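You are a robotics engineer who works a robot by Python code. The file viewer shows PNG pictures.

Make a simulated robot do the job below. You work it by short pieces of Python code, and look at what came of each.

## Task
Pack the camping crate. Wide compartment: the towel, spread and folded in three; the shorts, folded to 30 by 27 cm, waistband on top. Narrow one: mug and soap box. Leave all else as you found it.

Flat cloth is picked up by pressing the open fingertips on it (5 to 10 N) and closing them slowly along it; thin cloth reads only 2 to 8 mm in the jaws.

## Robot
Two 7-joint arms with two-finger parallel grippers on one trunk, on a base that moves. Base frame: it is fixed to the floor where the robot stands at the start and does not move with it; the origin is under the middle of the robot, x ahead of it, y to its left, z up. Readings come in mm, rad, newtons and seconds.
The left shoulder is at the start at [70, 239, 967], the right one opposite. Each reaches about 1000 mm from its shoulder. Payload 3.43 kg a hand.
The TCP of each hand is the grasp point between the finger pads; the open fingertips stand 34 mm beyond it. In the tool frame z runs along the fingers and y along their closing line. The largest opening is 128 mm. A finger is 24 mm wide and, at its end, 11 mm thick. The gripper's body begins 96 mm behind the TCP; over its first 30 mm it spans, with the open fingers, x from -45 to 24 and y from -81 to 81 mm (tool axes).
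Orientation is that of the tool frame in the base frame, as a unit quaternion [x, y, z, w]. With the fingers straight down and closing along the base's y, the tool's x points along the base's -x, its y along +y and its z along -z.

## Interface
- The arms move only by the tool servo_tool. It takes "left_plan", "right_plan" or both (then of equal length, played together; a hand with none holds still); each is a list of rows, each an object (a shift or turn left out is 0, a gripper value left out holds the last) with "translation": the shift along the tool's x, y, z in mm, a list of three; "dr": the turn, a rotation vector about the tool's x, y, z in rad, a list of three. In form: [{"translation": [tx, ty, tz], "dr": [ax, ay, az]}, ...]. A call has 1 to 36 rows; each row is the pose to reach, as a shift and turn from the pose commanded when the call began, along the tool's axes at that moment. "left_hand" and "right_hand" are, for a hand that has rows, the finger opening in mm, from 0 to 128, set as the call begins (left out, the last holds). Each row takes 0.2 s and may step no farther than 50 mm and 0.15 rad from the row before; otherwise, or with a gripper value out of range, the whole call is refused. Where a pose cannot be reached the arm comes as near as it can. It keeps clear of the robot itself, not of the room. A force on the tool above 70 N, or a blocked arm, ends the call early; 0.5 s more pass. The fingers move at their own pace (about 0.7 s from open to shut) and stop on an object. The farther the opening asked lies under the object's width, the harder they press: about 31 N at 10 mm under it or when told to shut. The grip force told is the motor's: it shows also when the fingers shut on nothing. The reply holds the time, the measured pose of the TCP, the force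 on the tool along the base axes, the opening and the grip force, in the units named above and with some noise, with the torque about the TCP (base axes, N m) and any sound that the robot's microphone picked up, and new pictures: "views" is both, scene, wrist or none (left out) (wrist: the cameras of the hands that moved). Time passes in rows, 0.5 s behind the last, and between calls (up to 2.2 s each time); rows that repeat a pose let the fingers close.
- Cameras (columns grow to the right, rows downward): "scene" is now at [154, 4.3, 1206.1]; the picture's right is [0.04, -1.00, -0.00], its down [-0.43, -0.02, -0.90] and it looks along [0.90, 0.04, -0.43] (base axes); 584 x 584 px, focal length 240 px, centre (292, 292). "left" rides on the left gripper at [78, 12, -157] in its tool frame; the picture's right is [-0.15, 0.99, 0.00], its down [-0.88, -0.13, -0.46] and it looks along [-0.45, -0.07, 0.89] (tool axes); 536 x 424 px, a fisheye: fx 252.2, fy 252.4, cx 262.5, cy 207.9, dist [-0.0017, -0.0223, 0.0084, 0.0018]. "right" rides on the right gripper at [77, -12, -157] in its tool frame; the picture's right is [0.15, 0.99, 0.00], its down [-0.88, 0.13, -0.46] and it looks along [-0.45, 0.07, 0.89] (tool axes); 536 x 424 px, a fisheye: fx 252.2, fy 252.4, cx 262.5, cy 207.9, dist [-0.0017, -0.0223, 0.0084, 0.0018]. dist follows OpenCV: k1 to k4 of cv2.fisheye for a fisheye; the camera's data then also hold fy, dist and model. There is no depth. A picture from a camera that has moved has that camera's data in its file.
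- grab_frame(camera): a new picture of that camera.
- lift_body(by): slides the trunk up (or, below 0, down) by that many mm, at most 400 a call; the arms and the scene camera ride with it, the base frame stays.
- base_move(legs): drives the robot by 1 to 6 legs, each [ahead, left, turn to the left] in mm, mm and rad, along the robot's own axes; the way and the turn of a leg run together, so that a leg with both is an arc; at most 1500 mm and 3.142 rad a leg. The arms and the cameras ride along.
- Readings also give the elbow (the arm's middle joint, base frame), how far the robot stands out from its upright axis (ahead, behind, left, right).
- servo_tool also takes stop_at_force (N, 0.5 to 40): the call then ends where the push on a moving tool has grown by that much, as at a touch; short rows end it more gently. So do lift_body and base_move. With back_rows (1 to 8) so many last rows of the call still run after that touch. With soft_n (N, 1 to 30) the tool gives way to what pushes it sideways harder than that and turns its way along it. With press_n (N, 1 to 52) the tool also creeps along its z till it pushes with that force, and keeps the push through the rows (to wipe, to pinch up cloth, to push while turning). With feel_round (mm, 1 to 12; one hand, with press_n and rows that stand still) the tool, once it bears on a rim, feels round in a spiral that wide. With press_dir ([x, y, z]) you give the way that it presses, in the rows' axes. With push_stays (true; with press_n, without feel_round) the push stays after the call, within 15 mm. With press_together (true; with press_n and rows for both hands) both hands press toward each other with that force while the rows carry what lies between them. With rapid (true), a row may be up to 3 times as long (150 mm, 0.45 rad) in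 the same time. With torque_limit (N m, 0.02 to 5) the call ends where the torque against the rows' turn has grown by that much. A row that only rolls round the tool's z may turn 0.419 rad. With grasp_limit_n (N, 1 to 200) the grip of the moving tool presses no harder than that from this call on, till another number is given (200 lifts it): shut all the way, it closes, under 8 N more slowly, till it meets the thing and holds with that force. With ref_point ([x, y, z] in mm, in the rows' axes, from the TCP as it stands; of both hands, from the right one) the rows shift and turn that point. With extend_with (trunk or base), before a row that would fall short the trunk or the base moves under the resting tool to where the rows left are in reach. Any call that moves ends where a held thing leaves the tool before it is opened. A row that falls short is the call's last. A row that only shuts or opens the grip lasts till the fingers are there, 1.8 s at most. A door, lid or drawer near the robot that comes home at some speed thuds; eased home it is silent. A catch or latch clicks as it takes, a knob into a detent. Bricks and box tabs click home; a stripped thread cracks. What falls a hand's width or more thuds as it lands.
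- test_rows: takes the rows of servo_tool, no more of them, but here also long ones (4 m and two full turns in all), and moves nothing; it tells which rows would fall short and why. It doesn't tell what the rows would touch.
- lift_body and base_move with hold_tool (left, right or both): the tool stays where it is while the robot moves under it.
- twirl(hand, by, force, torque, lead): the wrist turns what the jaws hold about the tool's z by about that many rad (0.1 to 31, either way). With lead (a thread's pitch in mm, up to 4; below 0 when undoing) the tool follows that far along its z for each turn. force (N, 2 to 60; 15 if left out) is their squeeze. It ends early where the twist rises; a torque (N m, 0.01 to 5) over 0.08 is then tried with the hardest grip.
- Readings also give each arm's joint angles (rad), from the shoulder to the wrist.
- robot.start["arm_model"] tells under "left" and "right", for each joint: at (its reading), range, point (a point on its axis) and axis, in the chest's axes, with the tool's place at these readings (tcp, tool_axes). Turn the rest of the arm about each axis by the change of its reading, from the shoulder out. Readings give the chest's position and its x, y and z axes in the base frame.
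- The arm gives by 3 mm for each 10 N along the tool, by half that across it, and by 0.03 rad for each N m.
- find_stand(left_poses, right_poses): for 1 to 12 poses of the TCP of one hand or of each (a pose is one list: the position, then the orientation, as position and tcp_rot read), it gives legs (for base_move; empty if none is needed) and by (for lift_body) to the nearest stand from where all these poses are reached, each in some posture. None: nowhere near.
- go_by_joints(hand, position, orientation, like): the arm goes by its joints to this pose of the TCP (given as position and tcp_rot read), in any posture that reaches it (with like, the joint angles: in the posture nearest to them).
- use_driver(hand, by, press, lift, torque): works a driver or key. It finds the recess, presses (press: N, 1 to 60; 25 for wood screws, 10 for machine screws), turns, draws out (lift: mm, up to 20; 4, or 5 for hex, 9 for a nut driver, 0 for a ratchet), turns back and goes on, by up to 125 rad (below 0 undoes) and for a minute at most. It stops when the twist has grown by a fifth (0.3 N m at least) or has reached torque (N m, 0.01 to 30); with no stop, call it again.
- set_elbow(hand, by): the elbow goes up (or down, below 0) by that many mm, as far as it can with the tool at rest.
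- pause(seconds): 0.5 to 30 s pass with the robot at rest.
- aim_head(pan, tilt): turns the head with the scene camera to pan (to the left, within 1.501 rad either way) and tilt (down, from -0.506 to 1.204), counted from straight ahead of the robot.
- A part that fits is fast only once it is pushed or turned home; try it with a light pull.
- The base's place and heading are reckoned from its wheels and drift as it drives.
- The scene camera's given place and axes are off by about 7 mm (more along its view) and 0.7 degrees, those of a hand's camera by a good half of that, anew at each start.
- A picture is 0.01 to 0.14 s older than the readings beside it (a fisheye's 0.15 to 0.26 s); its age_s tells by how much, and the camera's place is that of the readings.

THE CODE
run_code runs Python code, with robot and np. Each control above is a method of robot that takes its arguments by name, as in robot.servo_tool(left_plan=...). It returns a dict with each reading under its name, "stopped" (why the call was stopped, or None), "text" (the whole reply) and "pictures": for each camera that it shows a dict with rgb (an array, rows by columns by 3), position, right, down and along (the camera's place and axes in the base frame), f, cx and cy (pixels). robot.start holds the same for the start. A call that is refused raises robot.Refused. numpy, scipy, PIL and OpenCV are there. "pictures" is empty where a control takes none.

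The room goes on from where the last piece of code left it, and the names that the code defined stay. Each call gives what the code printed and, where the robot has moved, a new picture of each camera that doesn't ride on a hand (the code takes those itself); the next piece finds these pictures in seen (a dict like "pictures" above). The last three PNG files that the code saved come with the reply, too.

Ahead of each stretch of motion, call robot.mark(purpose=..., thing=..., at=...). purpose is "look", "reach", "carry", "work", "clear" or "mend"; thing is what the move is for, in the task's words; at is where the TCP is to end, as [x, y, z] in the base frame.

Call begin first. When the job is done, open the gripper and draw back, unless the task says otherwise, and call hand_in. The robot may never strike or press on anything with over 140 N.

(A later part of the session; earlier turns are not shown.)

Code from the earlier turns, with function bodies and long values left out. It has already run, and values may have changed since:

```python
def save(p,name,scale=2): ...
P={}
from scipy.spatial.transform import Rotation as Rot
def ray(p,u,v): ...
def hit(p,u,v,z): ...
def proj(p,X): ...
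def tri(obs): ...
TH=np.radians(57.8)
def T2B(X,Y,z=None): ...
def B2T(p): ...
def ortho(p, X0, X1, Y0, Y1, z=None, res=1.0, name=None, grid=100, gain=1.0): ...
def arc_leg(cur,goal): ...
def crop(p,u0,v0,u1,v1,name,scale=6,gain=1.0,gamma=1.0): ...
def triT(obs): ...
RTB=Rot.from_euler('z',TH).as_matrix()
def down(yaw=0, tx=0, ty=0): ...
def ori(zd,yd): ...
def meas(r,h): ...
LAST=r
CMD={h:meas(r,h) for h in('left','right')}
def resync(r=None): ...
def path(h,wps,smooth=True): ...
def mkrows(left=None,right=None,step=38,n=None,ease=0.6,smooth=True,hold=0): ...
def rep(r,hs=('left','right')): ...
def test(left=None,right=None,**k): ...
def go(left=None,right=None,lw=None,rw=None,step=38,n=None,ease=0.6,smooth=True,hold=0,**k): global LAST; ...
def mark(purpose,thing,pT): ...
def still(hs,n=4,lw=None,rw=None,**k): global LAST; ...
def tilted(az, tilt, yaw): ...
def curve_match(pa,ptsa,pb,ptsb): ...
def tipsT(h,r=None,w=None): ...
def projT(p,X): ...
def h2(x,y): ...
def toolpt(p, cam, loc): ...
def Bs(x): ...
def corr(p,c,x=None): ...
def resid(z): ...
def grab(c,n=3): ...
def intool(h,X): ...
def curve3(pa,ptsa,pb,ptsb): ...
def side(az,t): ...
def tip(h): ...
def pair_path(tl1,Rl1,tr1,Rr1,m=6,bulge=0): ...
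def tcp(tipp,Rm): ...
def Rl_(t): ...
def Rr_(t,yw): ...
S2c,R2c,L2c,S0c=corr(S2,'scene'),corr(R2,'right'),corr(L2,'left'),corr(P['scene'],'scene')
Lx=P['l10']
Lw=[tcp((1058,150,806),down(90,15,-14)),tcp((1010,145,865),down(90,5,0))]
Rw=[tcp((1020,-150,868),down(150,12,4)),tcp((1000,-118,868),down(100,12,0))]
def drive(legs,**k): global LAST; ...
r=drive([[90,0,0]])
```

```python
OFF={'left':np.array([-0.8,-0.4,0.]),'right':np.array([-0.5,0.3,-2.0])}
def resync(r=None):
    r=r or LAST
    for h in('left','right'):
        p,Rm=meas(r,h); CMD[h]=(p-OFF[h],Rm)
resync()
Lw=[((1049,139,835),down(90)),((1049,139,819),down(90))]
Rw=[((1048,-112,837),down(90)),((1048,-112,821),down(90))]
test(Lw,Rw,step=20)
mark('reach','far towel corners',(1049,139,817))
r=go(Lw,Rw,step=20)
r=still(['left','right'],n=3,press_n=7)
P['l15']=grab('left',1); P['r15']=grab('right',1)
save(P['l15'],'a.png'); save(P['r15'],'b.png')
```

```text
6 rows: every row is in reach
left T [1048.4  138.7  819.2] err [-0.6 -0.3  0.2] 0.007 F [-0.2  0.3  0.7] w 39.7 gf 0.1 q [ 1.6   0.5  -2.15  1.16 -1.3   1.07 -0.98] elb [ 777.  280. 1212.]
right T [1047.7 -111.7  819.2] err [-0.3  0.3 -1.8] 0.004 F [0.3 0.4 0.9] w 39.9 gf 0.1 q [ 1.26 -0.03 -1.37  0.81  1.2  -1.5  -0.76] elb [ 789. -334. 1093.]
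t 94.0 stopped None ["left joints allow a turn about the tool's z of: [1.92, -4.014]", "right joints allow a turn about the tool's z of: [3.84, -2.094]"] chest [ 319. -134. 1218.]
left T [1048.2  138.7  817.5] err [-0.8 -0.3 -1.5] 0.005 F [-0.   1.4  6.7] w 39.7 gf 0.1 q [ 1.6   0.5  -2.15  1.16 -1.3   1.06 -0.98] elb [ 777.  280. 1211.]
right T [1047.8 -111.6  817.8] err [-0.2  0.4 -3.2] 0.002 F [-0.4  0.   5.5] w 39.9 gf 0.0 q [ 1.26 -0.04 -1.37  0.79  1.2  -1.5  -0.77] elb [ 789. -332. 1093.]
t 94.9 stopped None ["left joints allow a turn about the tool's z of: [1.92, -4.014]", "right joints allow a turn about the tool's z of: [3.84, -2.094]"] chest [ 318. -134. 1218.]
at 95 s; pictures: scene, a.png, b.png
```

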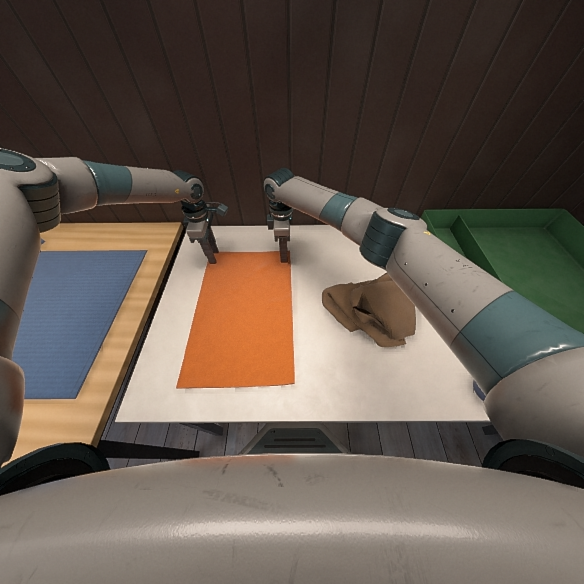

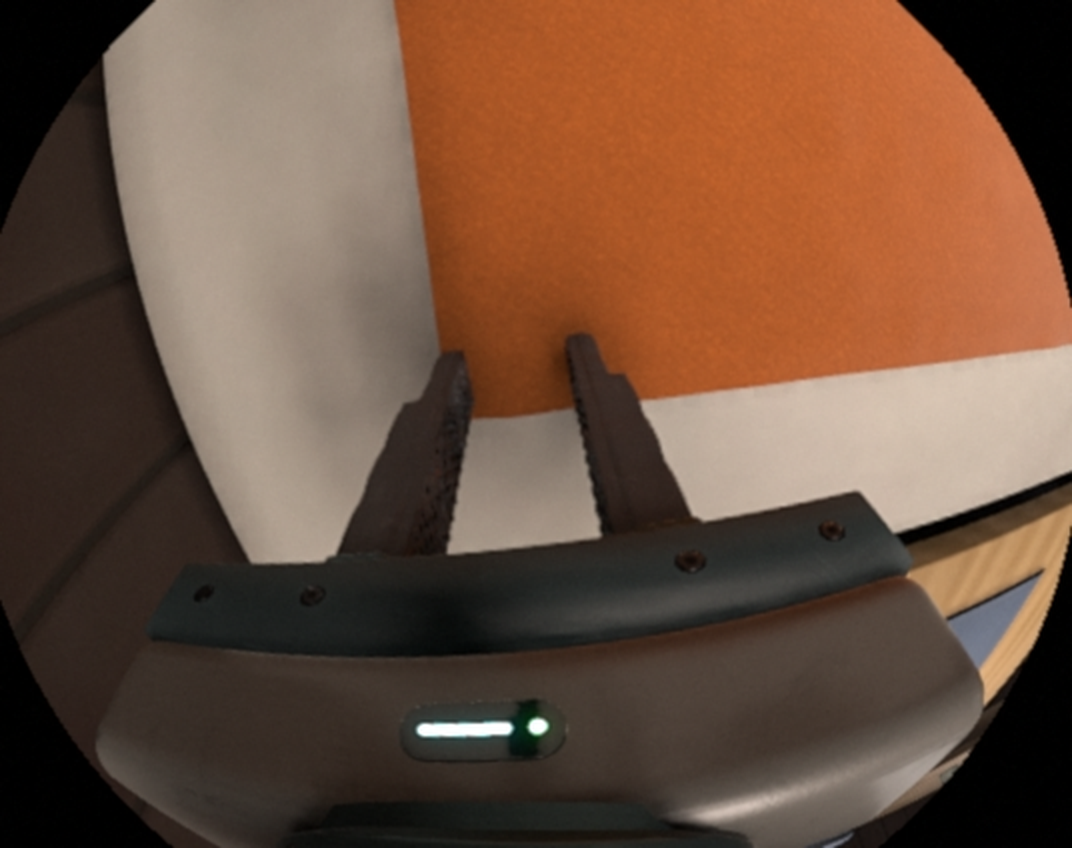

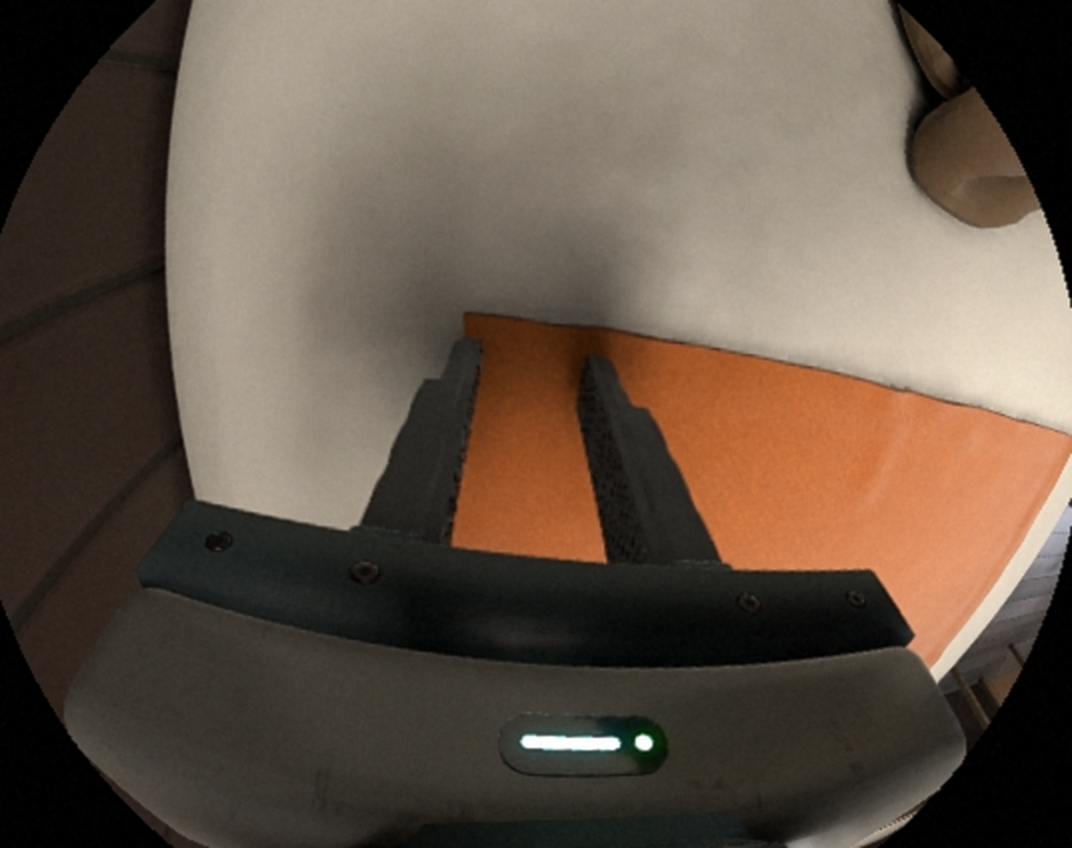

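```python
mark('work','pinch the far towel corners',(1049,139,817))
r=still(['left','right'],n=6,press_n=7,lw=0,rw=0,grasp_limit_n=30)
P['l15']=grab('left',1); P['r15']=grab('right',1); P['s15']=grab('scene',2)
save(P['l15'],'a.png'); save(P['r15'],'b.png')
ortho(P['s15'],500,1250,-300,300,z=783,res=0.8,name='c.png',grid=50);
```

```text
left T [1048.6  137.9  817.5] err [-0.4 -1.1  0. ] 0.006 F [ 1.1 -0.7  6.8] w 4.2 gf 31.1 q [ 1.6   0.5  -2.14  1.16 -1.3   1.06 -0.97] elb [ 777.  280. 1211.]
right T [1048.2 -111.1  817.6] err [ 0.2  0.9 -0.2] 0.003 F [ 1.  -0.3  6.8] w 4.2 gf 30.7 q [ 1.26 -0.04 -1.37  0.78  1.2  -1.5  -0.77] elb [ 789. -329. 1093.]
t 97.6 stopped None ["left joints allow a turn about the tool's z of: [1.92, -4.014]", "right joints allow a turn about the tool's z of: [4.189, -2.094]"] chest [ 318. -134. 1218.]
at 98 s; pictures: scene, a.png, b.png, c.png
```

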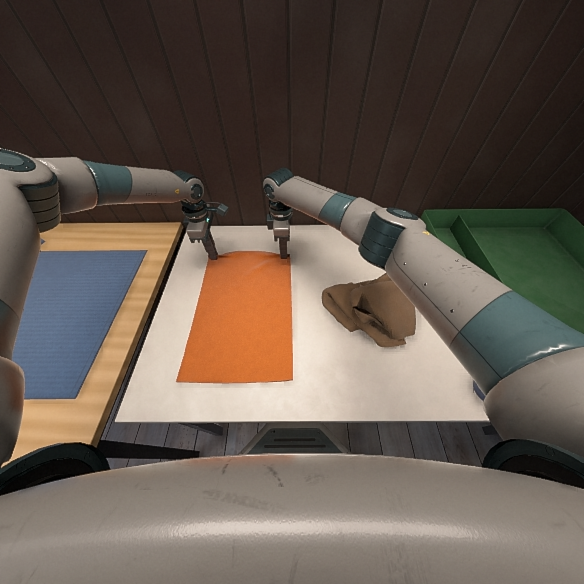

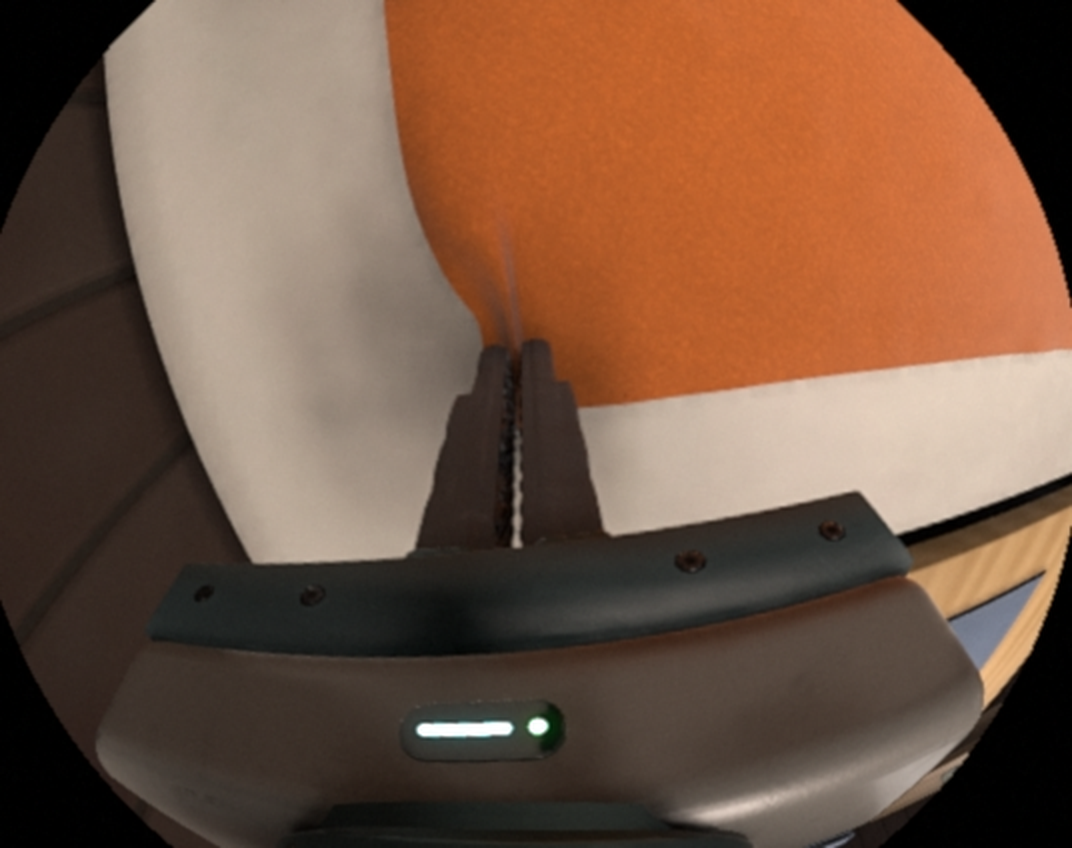

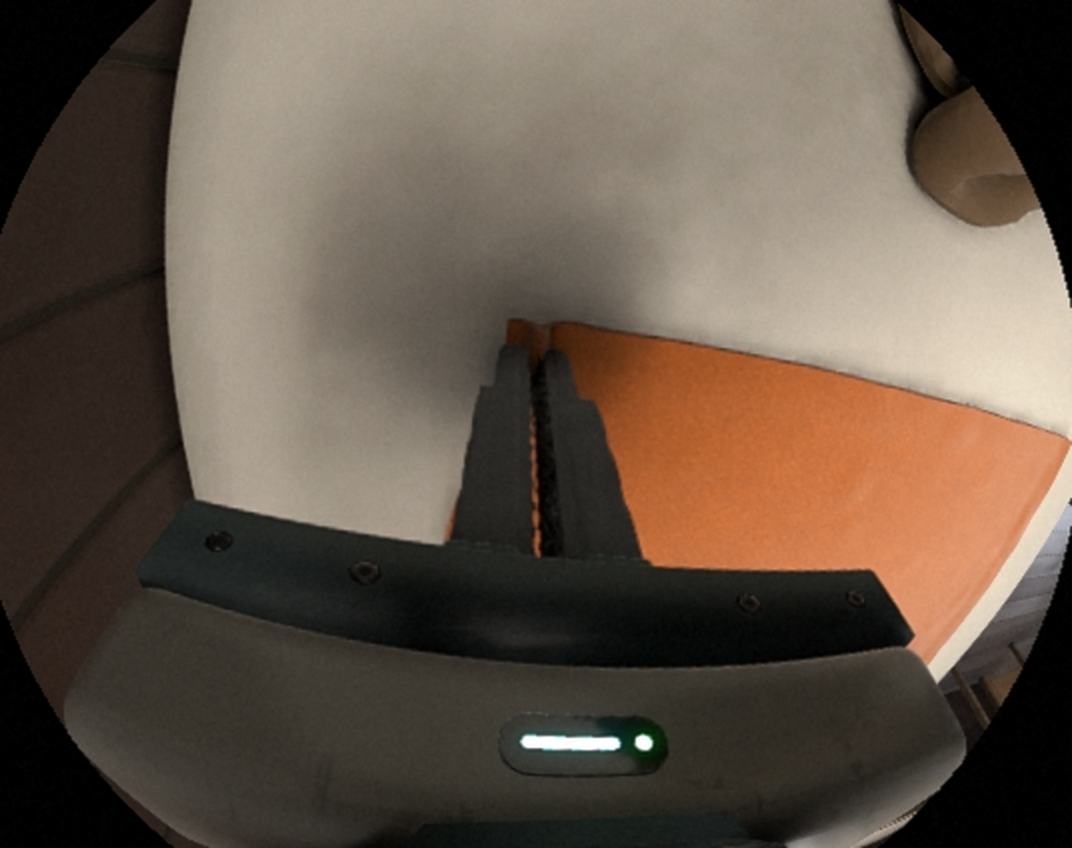

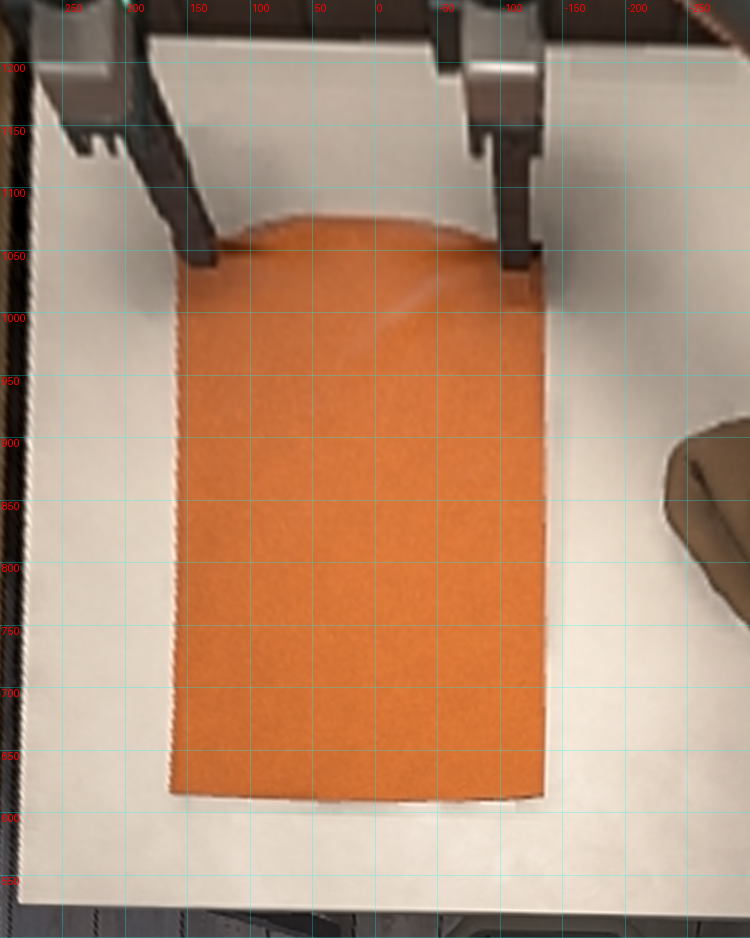

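```python
def still_fix():
    for h in('left','right'):
        p,Rm=meas(LAST,h); CMD[h]=(np.r_[CMD[h][0][:2],p[2]-OFF[h][2]-0.3*max(0,LAST[h+'_force'][2])],CMD[h][1])
still_fix()
seq=[(1032,820,4),(988,864,13),(930,879,23),(870,856,33),(830,818,39),(821,804,40)]
Lw=[tcp((X,140,z),down(90,t)) for X,z,t in seq]
Rw=[tcp((X,-112,z+2),down(90,t)) for X,z,t in seq]
t=test(Lw,Rw,step=24)
if 'every row' in t['text']:
    mark('work','fold the far third of the towel',Lw[-1][0])
    r=go(Lw,Rw,step=24)
    P['l16']=grab('left',1); P['r16']=grab('right',1); P['s16']=grab('scene',2)
    save(P['l16'],'a.png'); save(P['r16'],'b.png')
    ortho(P['s16'],500,1250,-300,300,z=786,res=0.8,name='c.png',grid=50);
```

```text
17 rows: left hand would fall short: row 16, 17 (row 16: joint 5 at its end (1 is at the shoulder); short by 5.0 mm and 0.0 rad; another posture of the arm reaches the last pose; with extend_with the robot looks for a place from which the rows are in reach)
at 98 s; pictures: scene
```

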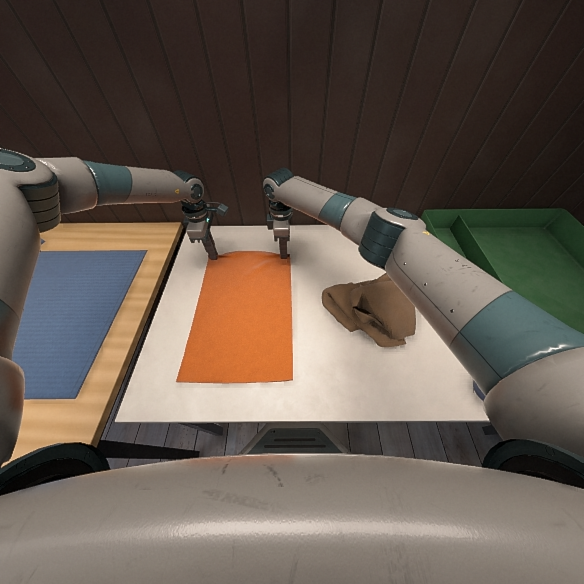

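```python
seq=[(1032,820,3),(988,864,10),(930,879,18),(870,856,26),(830,817,31),(821,802,32)]
Lw=[tcp((X,140,z),down(90,t,-t*0.2)) for X,z,t in seq]
Rw=[tcp((X,-112,z+2),down(90,t)) for X,z,t in seq]
t=test(Lw,Rw,step=24)
if 'every row' in t['text']:
    mark('work','fold the far third of the towel',Lw[-1][0])
    r=go(Lw,Rw,step=24)
    P['l16']=grab('left',1); P['r16']=grab('right',1); P['s16']=grab('scene',2)
    save(P['l16'],'a.png'); save(P['r16'],'b.png')
    ortho(P['s16'],500,1250,-300,300,z=786,res=0.8,name='c.png',grid=50);
```

```text
17 rows: every row is in reach
left T [802.6 143.5 829. ] err [-0.5 -0.1 -1.6] 0.005 F [0.7 1.6 0.1] w 4.0 gf 31.0 q [ 1.43  1.09 -2.1   2.4  -2.75  1.09  0.14] elb [ 608.  468. 1170.]
right T [ 802.  -111.9  829. ] err [-1.   0.1 -3.8] 0.003 F [1.2 0.6 0.1] w 4.2 gf 30.9 q [ 1.1   0.22 -1.67  2.13  0.52 -1.81  0.24] elb [ 756. -441. 1020.]
t 102.3 stopped None ["left joints allow a turn about the tool's z of: [3.316, -4.538]", "right joints allow a turn about the tool's z of: [3.316, -4.189]"] chest [ 317. -133. 1217.]
at 102 s; pictures: scene, a.png, b.png, c.png
```

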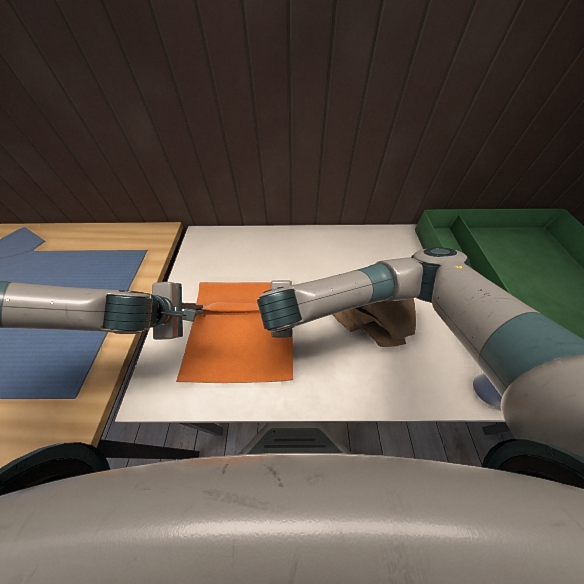

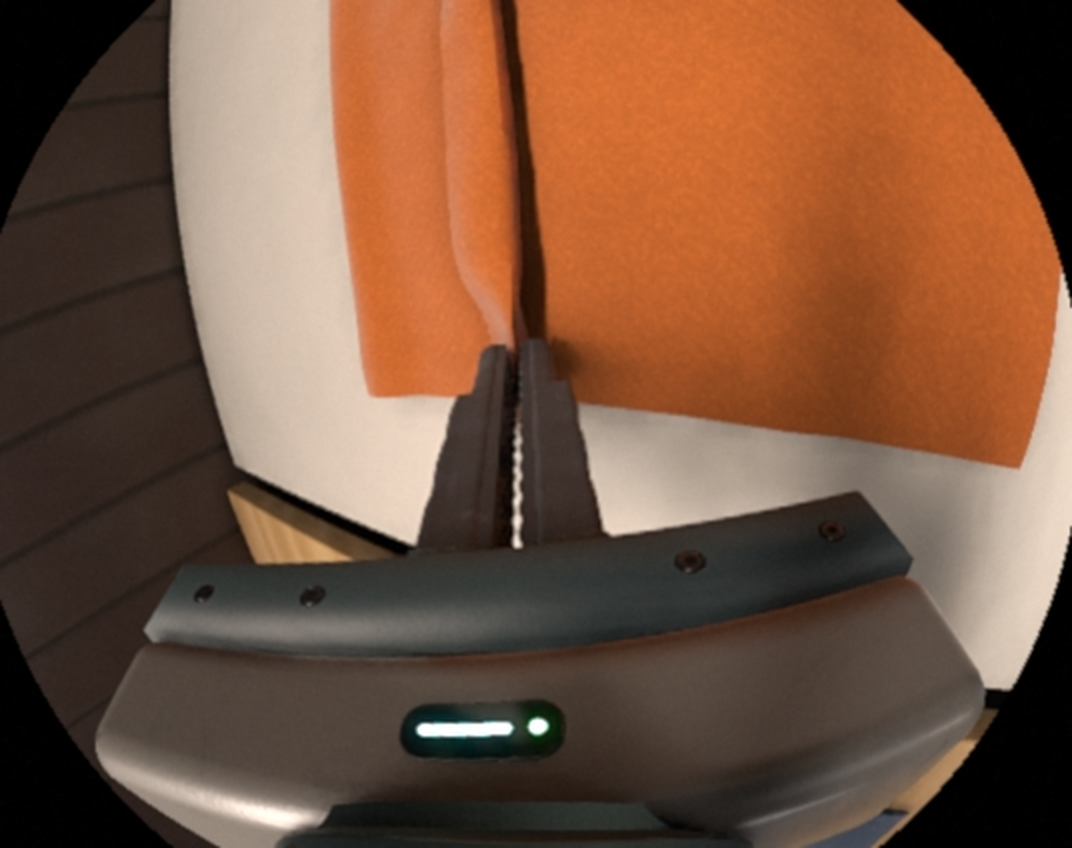

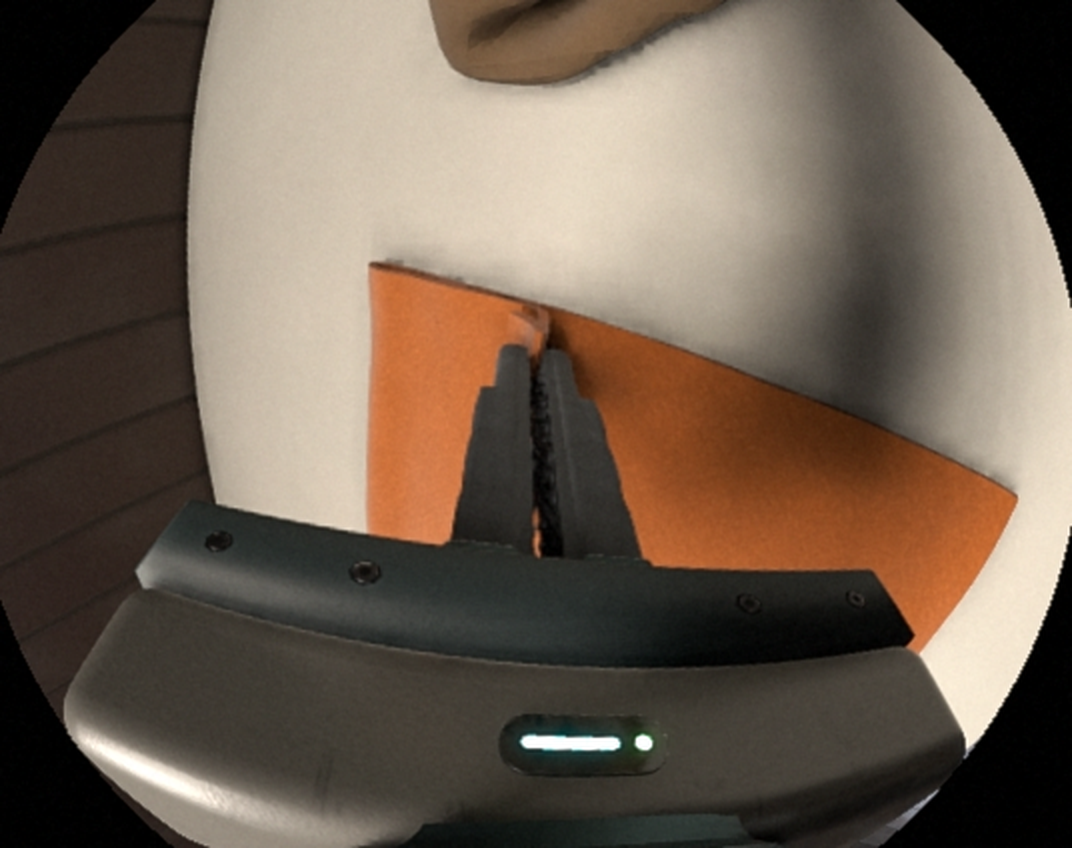

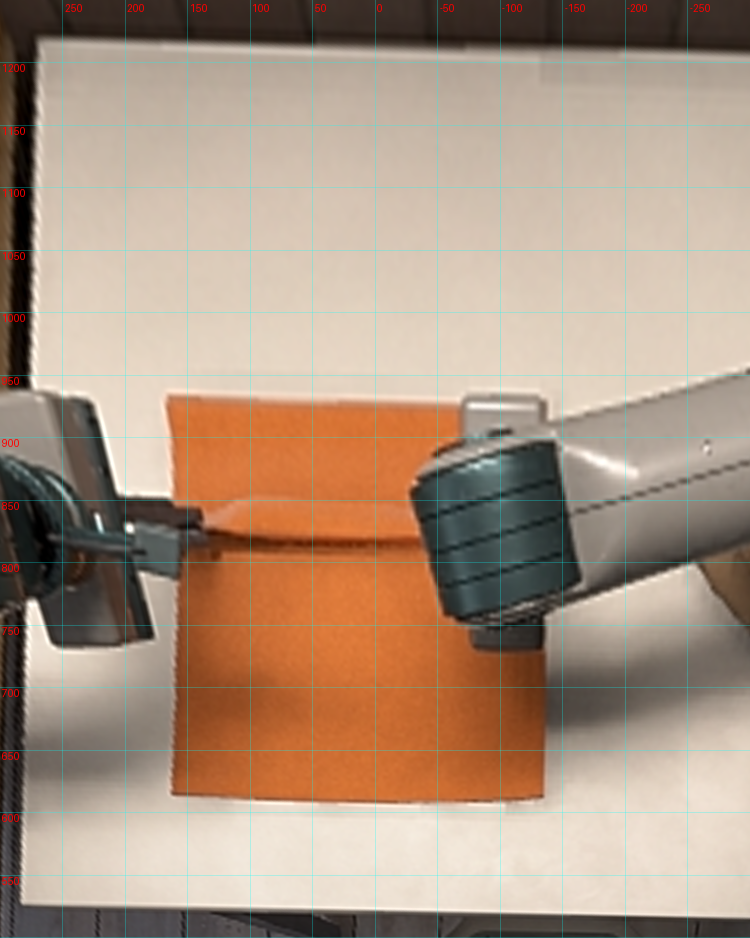

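```python
seq=[(812,804,30),(772,806,22),(715,835,8),(665,835,0)]
Lw=[tcp((X,141,z),down(90,t,-t*0.2)) for X,z,t in seq]
Rw=[tcp((X,-113,z+3),down(90,t)) for X,z,t in seq]
t=test(Lw,Rw,step=24)
if 'every row' in t['text']:
    mark('clear','folded towel edge',Lw[-1][0])
    r=go(Lw,Rw,step=24,lw=30,rw=30)
    P['l17']=grab('left',1); P['r17']=grab('right',1); P['s17']=grab('scene',2)
    ortho(P['l17'],550,1000,-200,250,z=785,res=0.5,name='a.png',grid=25);
    ortho(P['r17'],550,1000,-250,200,z=785,res=0.5,name='b.png',grid=25);
    ortho(P['s17'],500,1100,-300,300,z=786,res=0.7,name='c.png',grid=50);
```

```text
9 rows: left hand would fall short: row 8, 9 (row 8: joint 4 at its end (1 is at the shoulder); short by 11.0 mm and 0.017 rad; the last pose is in reach with the trunk moved by 50.0 mm; with extend_with the robot looks for a place from which the rows are in reach)
at 102 s; pictures: scene
```

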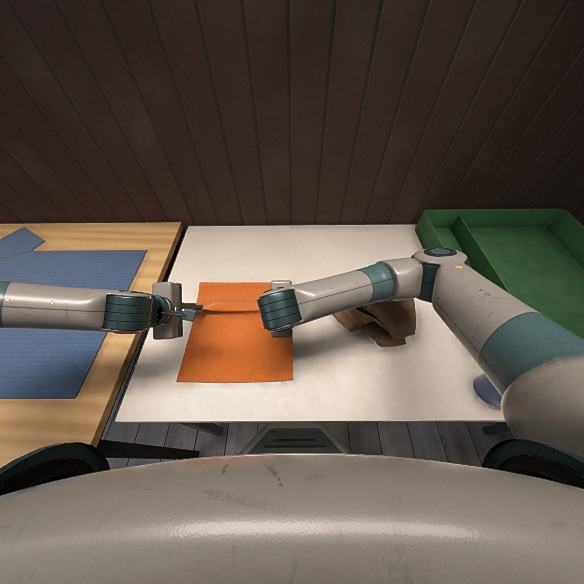

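```python
seq=[(812,804,30),(772,806,21),(720,830,4)]
Lw=[tcp((X,141,z),down(90,t,-t*0.2)) for X,z,t in seq]
Rw=[tcp((X,-113,z+3),down(90,t)) for X,z,t in seq]
t=test(Lw,Rw,step=24)
def lift(by,**k):
    global LAST
    old=LAST; e={h:meas(old,h)[0]-CMD[h][0] for h in CMD}
    r=robot.lift_body(by=by,**k); LAST=r
    for h in CMD:
        p,Rm=meas(r,h); CMD[h]=(p-OFF[h],CMD[h][1])
    rep(r); return r
if 'every row' in t['text']:
    mark('clear','folded towel edge',Lw[-1][0])
    r=go(Lw,Rw,step=24,lw=30,rw=30)
    mark('reach','near towel corners',(641,141,817))
    r=lift(90,hold_tool='both')
    P['l17']=grab('left',1); P['r17']=grab('right',1); P['s17']=grab('scene',2)
    ortho(P['l17'],550,1000,-200,250,z=785,res=0.5,name='a.png',grid=25);
    ortho(P['r17'],550,1000,-250,200,z=785,res=0.5,name='b.png',grid=25);
    ortho(P['s17'],500,1100,-300,300,z=786,res=0.7,name='c.png',grid=50);
```

```text
8 rows: every row is in reach
left T [716.9 140.5 862.2] err [-0.7 -1.  -1.7] 0.003 F [ 0.2  0.1 -0.3] w 30.0 gf 0.1 q [ 1.66  1.02 -2.12  2.44 -2.    1.22 -0.06] elb [ 636.  452. 1221.]
right T [ 716.3 -113.1  863.7] err [-1.3 -0.1 -3.2] 0.003 F [ 0.2  0.  -0.6] w 30.0 gf 0.1 q [ 1.24  0.22 -1.59  2.16  1.18 -1.7   0.34] elb [ 781. -441. 1077.]
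t 104.4 stopped None ["left joints allow a turn about the tool's z of: [2.967, -3.142]", "right joints allow a turn about the tool's z of: [2.793, -3.491]"] chest [ 317. -134. 1217.]
left T [717.  140.9 861.6] err [-0.8 -0.4  0. ] 0.002 F [ 0.4 -0.4  0.3] w 30.0 gf 0.1 q [ 1.47  0.96 -2.18  2.32 -2.21  1.11 -0.02] elb [ 653.  437. 1259.]
right T [ 716.9 -112.7  862. ] err [-0.5  0.3 -2. ] 0.004 F [ 0.1 -0.1 -0.3] w 30.0 gf 0.1 q [ 1.12  0.23 -1.71  2.05  1.   -1.59  0.27] elb [ 759. -446. 1116.]
t 106.2 stopped None [] chest [ 317. -134. 1305.]
at 106 s; pictures: scene, a.png, b.png, c.png
```

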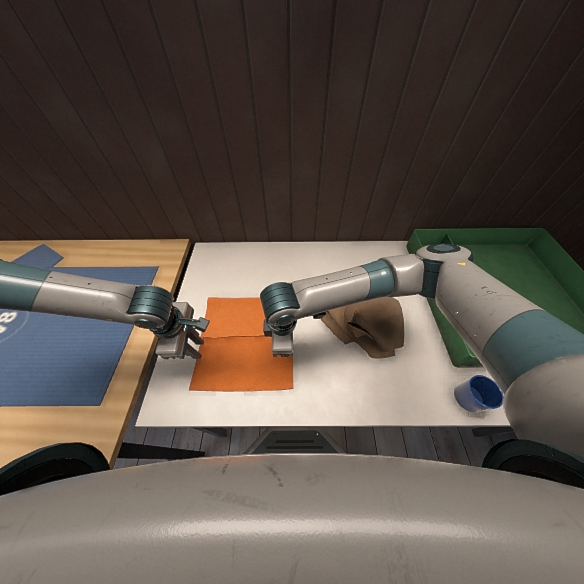

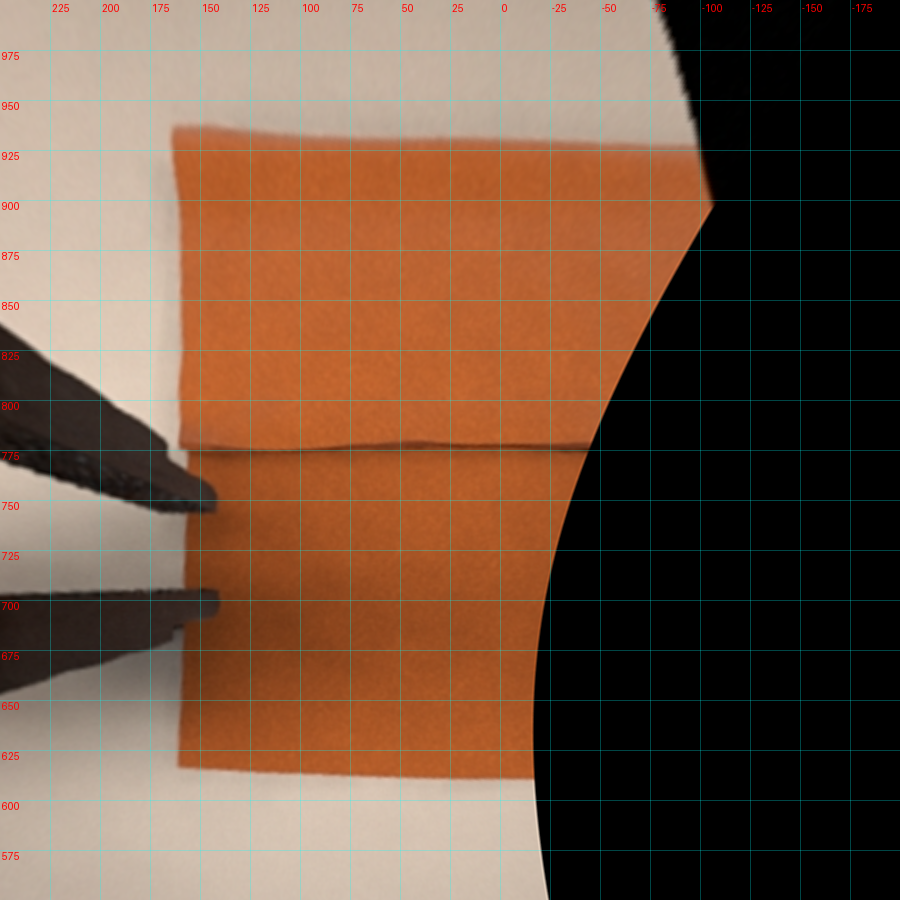

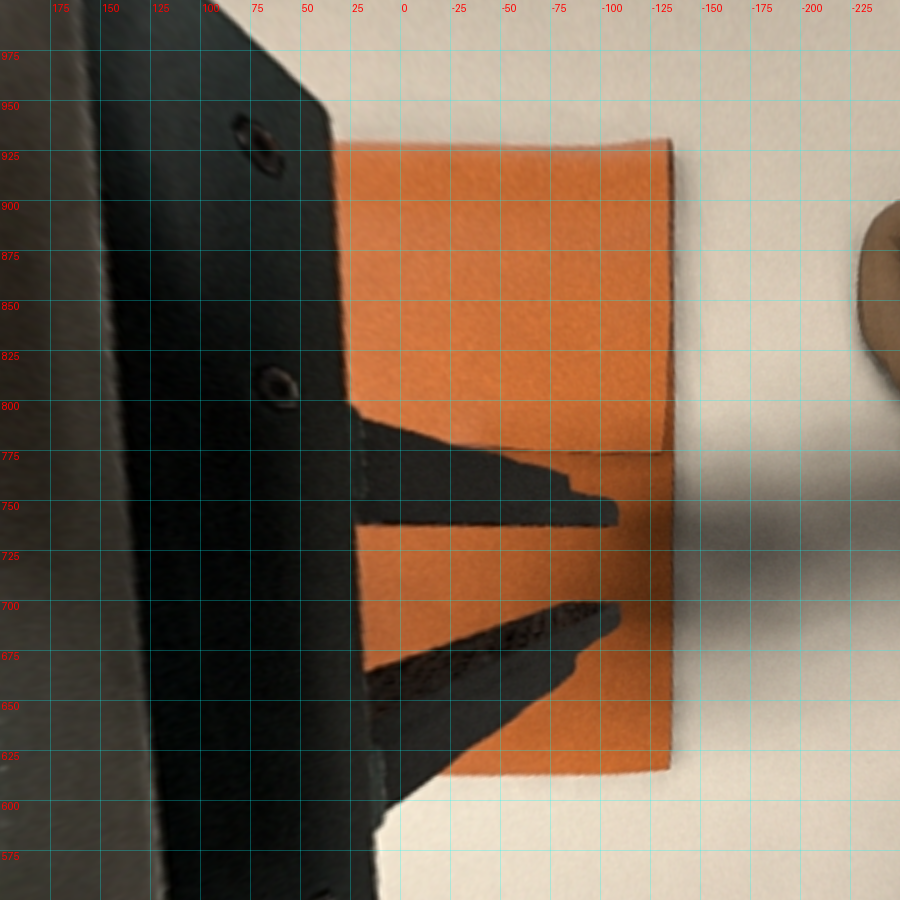

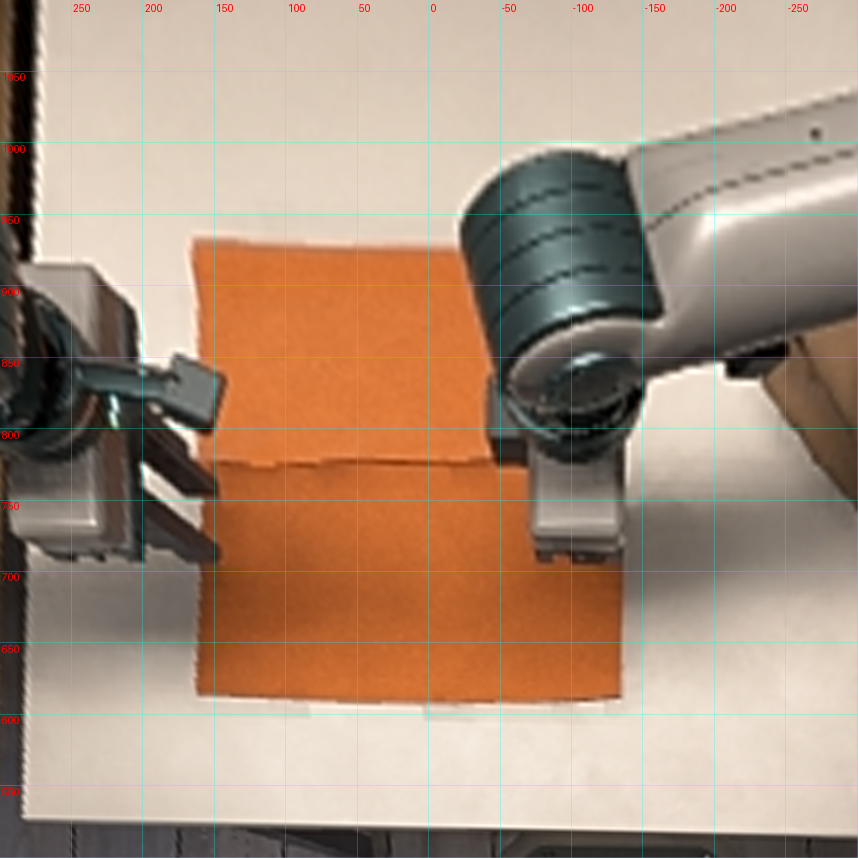

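```python
def pinch(hs,press=7,lim=30,n=4):
    r=still(hs,n=3,press_n=press)
    k={('lw' if h=='left' else 'rw'):0 for h in hs}
    r=still(hs,n=n,press_n=press,grasp_limit_n=lim,**k)
    for h in hs:
        p,Rm=meas(LAST,h); CMD[h]=(np.r_[CMD[h][0][:2],p[2]-OFF[h][2]-0.3*max(0,LAST[h+'_force'][2])],CMD[h][1])
    return r
Lw=[((655,141,840),down(90)),((645,141,819),down(90))]
Rw=[((655,-115,842),down(90)),((645,-115,821),down(90))]
t=test(Lw,Rw,step=22)
if 'every row' in t['text']:
    r=go(Lw,Rw,step=22,lw=40,rw=40)
    mark('work','pinch the near towel corners',(645,141,817))
    pinch(['left','right'])
    P['l18']=grab('left',1); P['r18']=grab('right',1); P['s18']=grab('scene',2)
    ortho(P['l18'],550,1000,-200,250,z=785,res=0.5,name='a.png',grid=25);
    ortho(P['r18'],550,1000,-250,200,z=785,res=0.5,name='b.png',grid=25);
    ortho(P['s18'],500,1100,-300,300,z=786,res=0.7,name='c.png',grid=50);
```

```text
5 rows: every row is in reach
left T [644.9 140.9 819.2] err [-0.1 -0.1  0.2] 0.003 F [0.1 0.8 1.1] w 39.9 gf 0.0 q [ 1.26  0.98 -2.15  2.37 -2.35  1.17  0.06] elb [ 633.  441. 1210.]
right T [ 644.5 -114.4  820.1] err [-0.5  0.6 -0.9] 0.006 F [0.2 0.1 0.1] w 40.1 gf 0.0 q [ 1.    0.21 -1.79  2.1   0.92 -1.59  0.36] elb [ 734. -439. 1073.]
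t 107.7 stopped None ["left joints allow a turn about the tool's z of: [3.316, -3.316]", "right joints allow a turn about the tool's z of: [2.967, -4.014]"] chest [ 317. -134. 1307.]
left T [644.5 140.8 817.8] err [-0.5 -0.2 -1.2] 0.003 F [0.8 1.5 4.8] w 39.9 gf 0.1 q [ 1.26  0.98 -2.15  2.36 -2.36  1.17  0.06] elb [ 634.  440. 1209.]
right T [ 644.3 -114.5  817.7] err [-0.7  0.5 -3.3] 0.007 F [ 0.7 -0.6  6.2] w 40.1 gf 0.2 q [ 1.    0.22 -1.79  2.09  0.91 -1.58  0.36] elb [ 733. -440. 1072.]
t 108.5 stopped None ["left joints allow a turn about the tool's z of: [3.316, -3.316]", "right joints allow a turn about the tool's z of: [3.142, -4.014]"] chest [ 317. -134. 1307.]
left T [643.9 140.2 817.5] err [-1.1 -0.8 -0.3] 0.002 F [-1.1 -1.4  7.3] w 4.4 gf 30.9 q [ 1.25  0.98 -2.15  2.36 -2.36  1.17  0.05] elb [ 634.  440. 1209.]
right T [ 643.9 -114.4  817.6] err [-1.1  0.6 -0.1] 0.003 F [-1.   0.5  6.3] w 4.2 gf 31.0 q [ 1.    0.22 -1.78  2.09  0.92 -1.58  0.35] elb [ 733. -440. 1072.]
t 110.9 stopped None ["left joints allow a turn about the tool's z of: [3.316, -3.316]", "right joints allow a turn about the tool's z of: [3.142, -4.014]"] chest [ 316. -134. 1307.]
at 111 s; pictures: scene, a.png, b.png, c.png
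```

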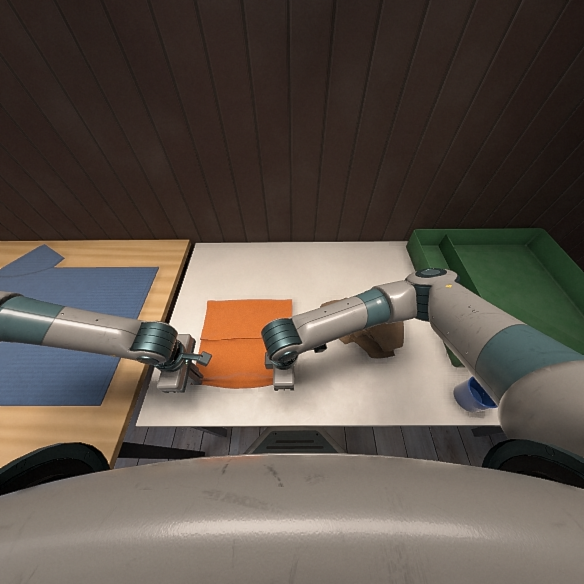

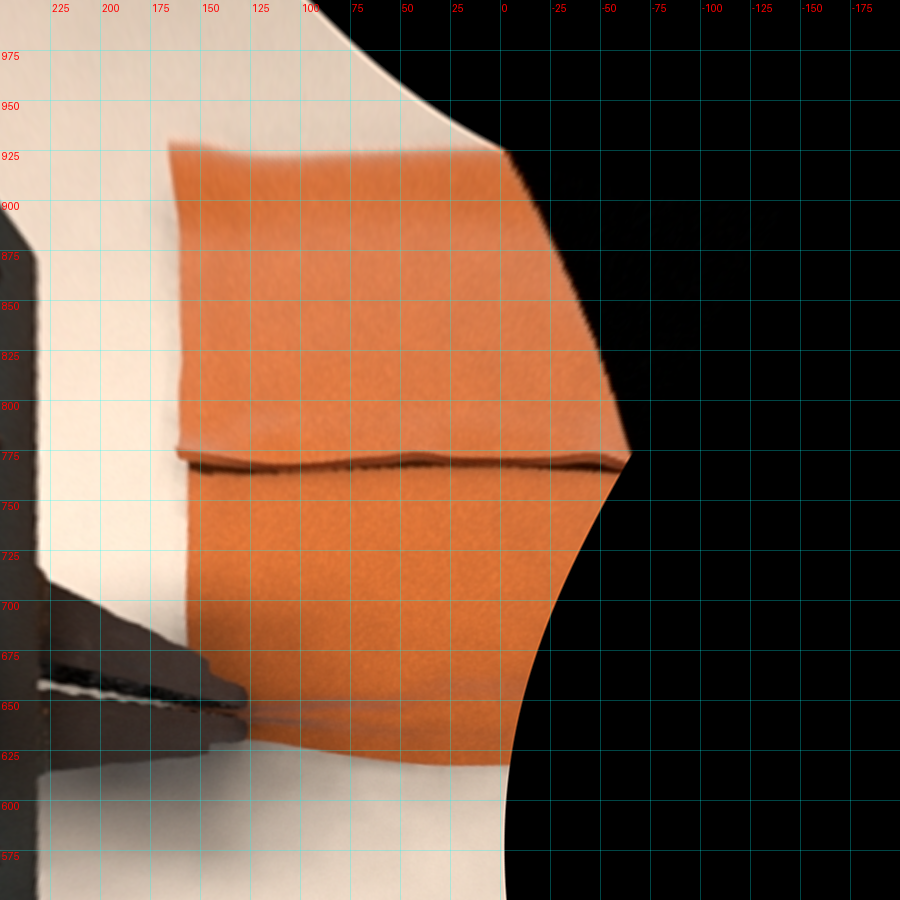

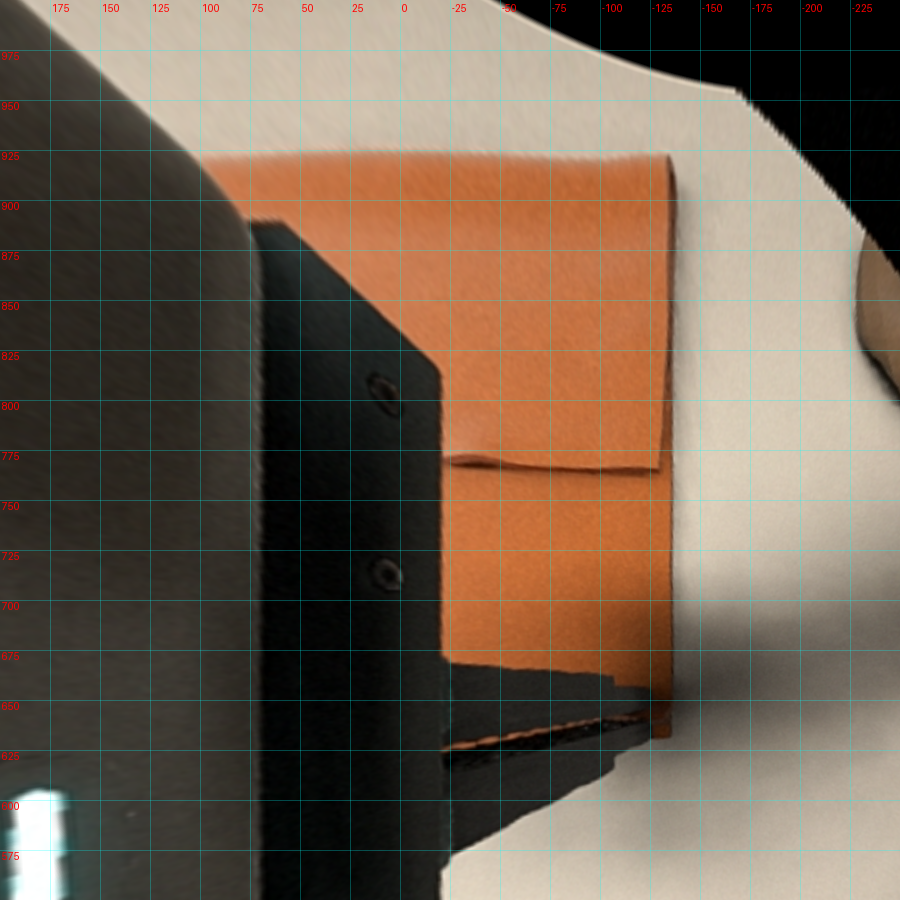

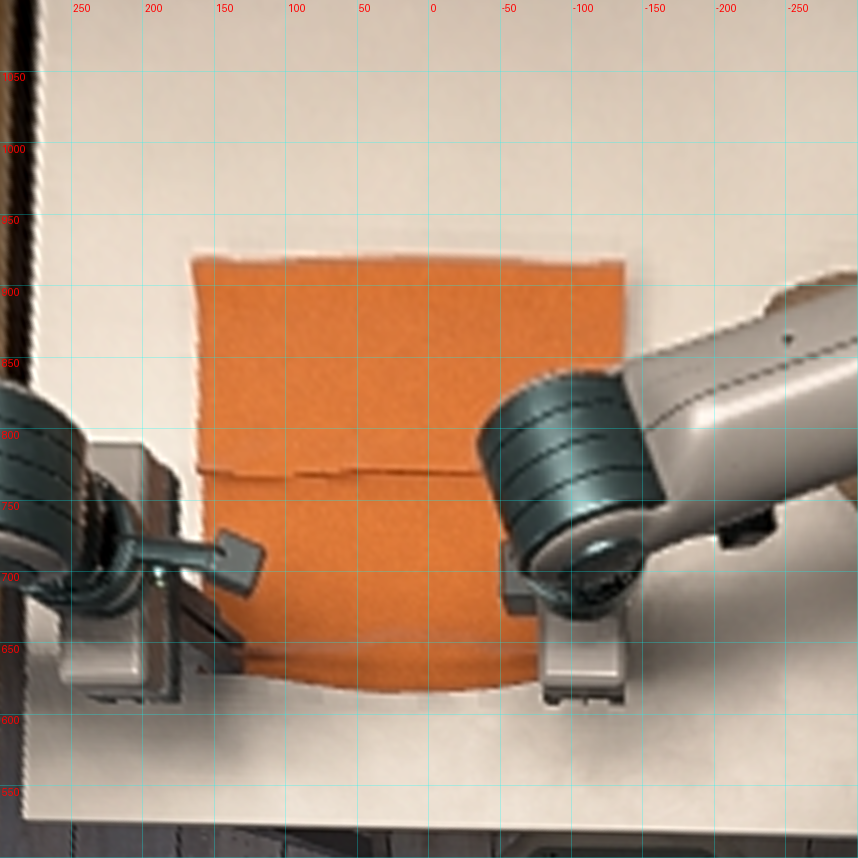

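```python
seq=[(660,820,3),(702,865,10),(757,882,18),(815,864,26),(853,828,31),(863,812,32)]
Lw=[tcp((X,141,z),down(90,-t)) for X,z,t in seq]
Rw=[tcp((X,-115,z+2),down(90,-t)) for X,z,t in seq]
t=test(Lw,Rw,step=24)
if 'every row' in t['text']:
    mark('work','fold the near third of the towel',Lw[-1][0])
    r=go(Lw,Rw,step=24)
    P['l19']=grab('left',1); P['r19']=grab('right',1); P['s19']=grab('scene',2)
    save(P['l19'],'a.png'); save(P['r19'],'b.png')
    ortho(P['s19'],600,1100,-300,300,z=790,res=0.6,name='c.png',grid=50);
```

```text
16 rows: every row is in reach
left T [880.8 141.3 840.2] err [-0.2  0.3 -0.6] 0.01 F [-1.1 -1.8  0.3] w 4.2 gf 31.2 q [ 1.36  0.56 -1.97  1.21 -1.22  1.47 -0.98] elb [ 756.  301. 1218.]
right T [ 881.6 -114.8  840.6] err [ 0.5  0.2 -2.2] 0.002 F [-0.5 -0.2 -0.4] w 4.2 gf 31.4 q [ 1.14  0.   -1.5   0.87  1.61 -1.71 -0.71] elb [ 770. -348. 1131.]
t 114.6 stopped None ["left joints allow a turn about the tool's z of: [1.92, -4.189]", "right joints allow a turn about the tool's z of: [3.665, -2.269]"] chest [ 319. -133. 1308.]
at 115 s; pictures: scene, a.png, b.png, c.png
```

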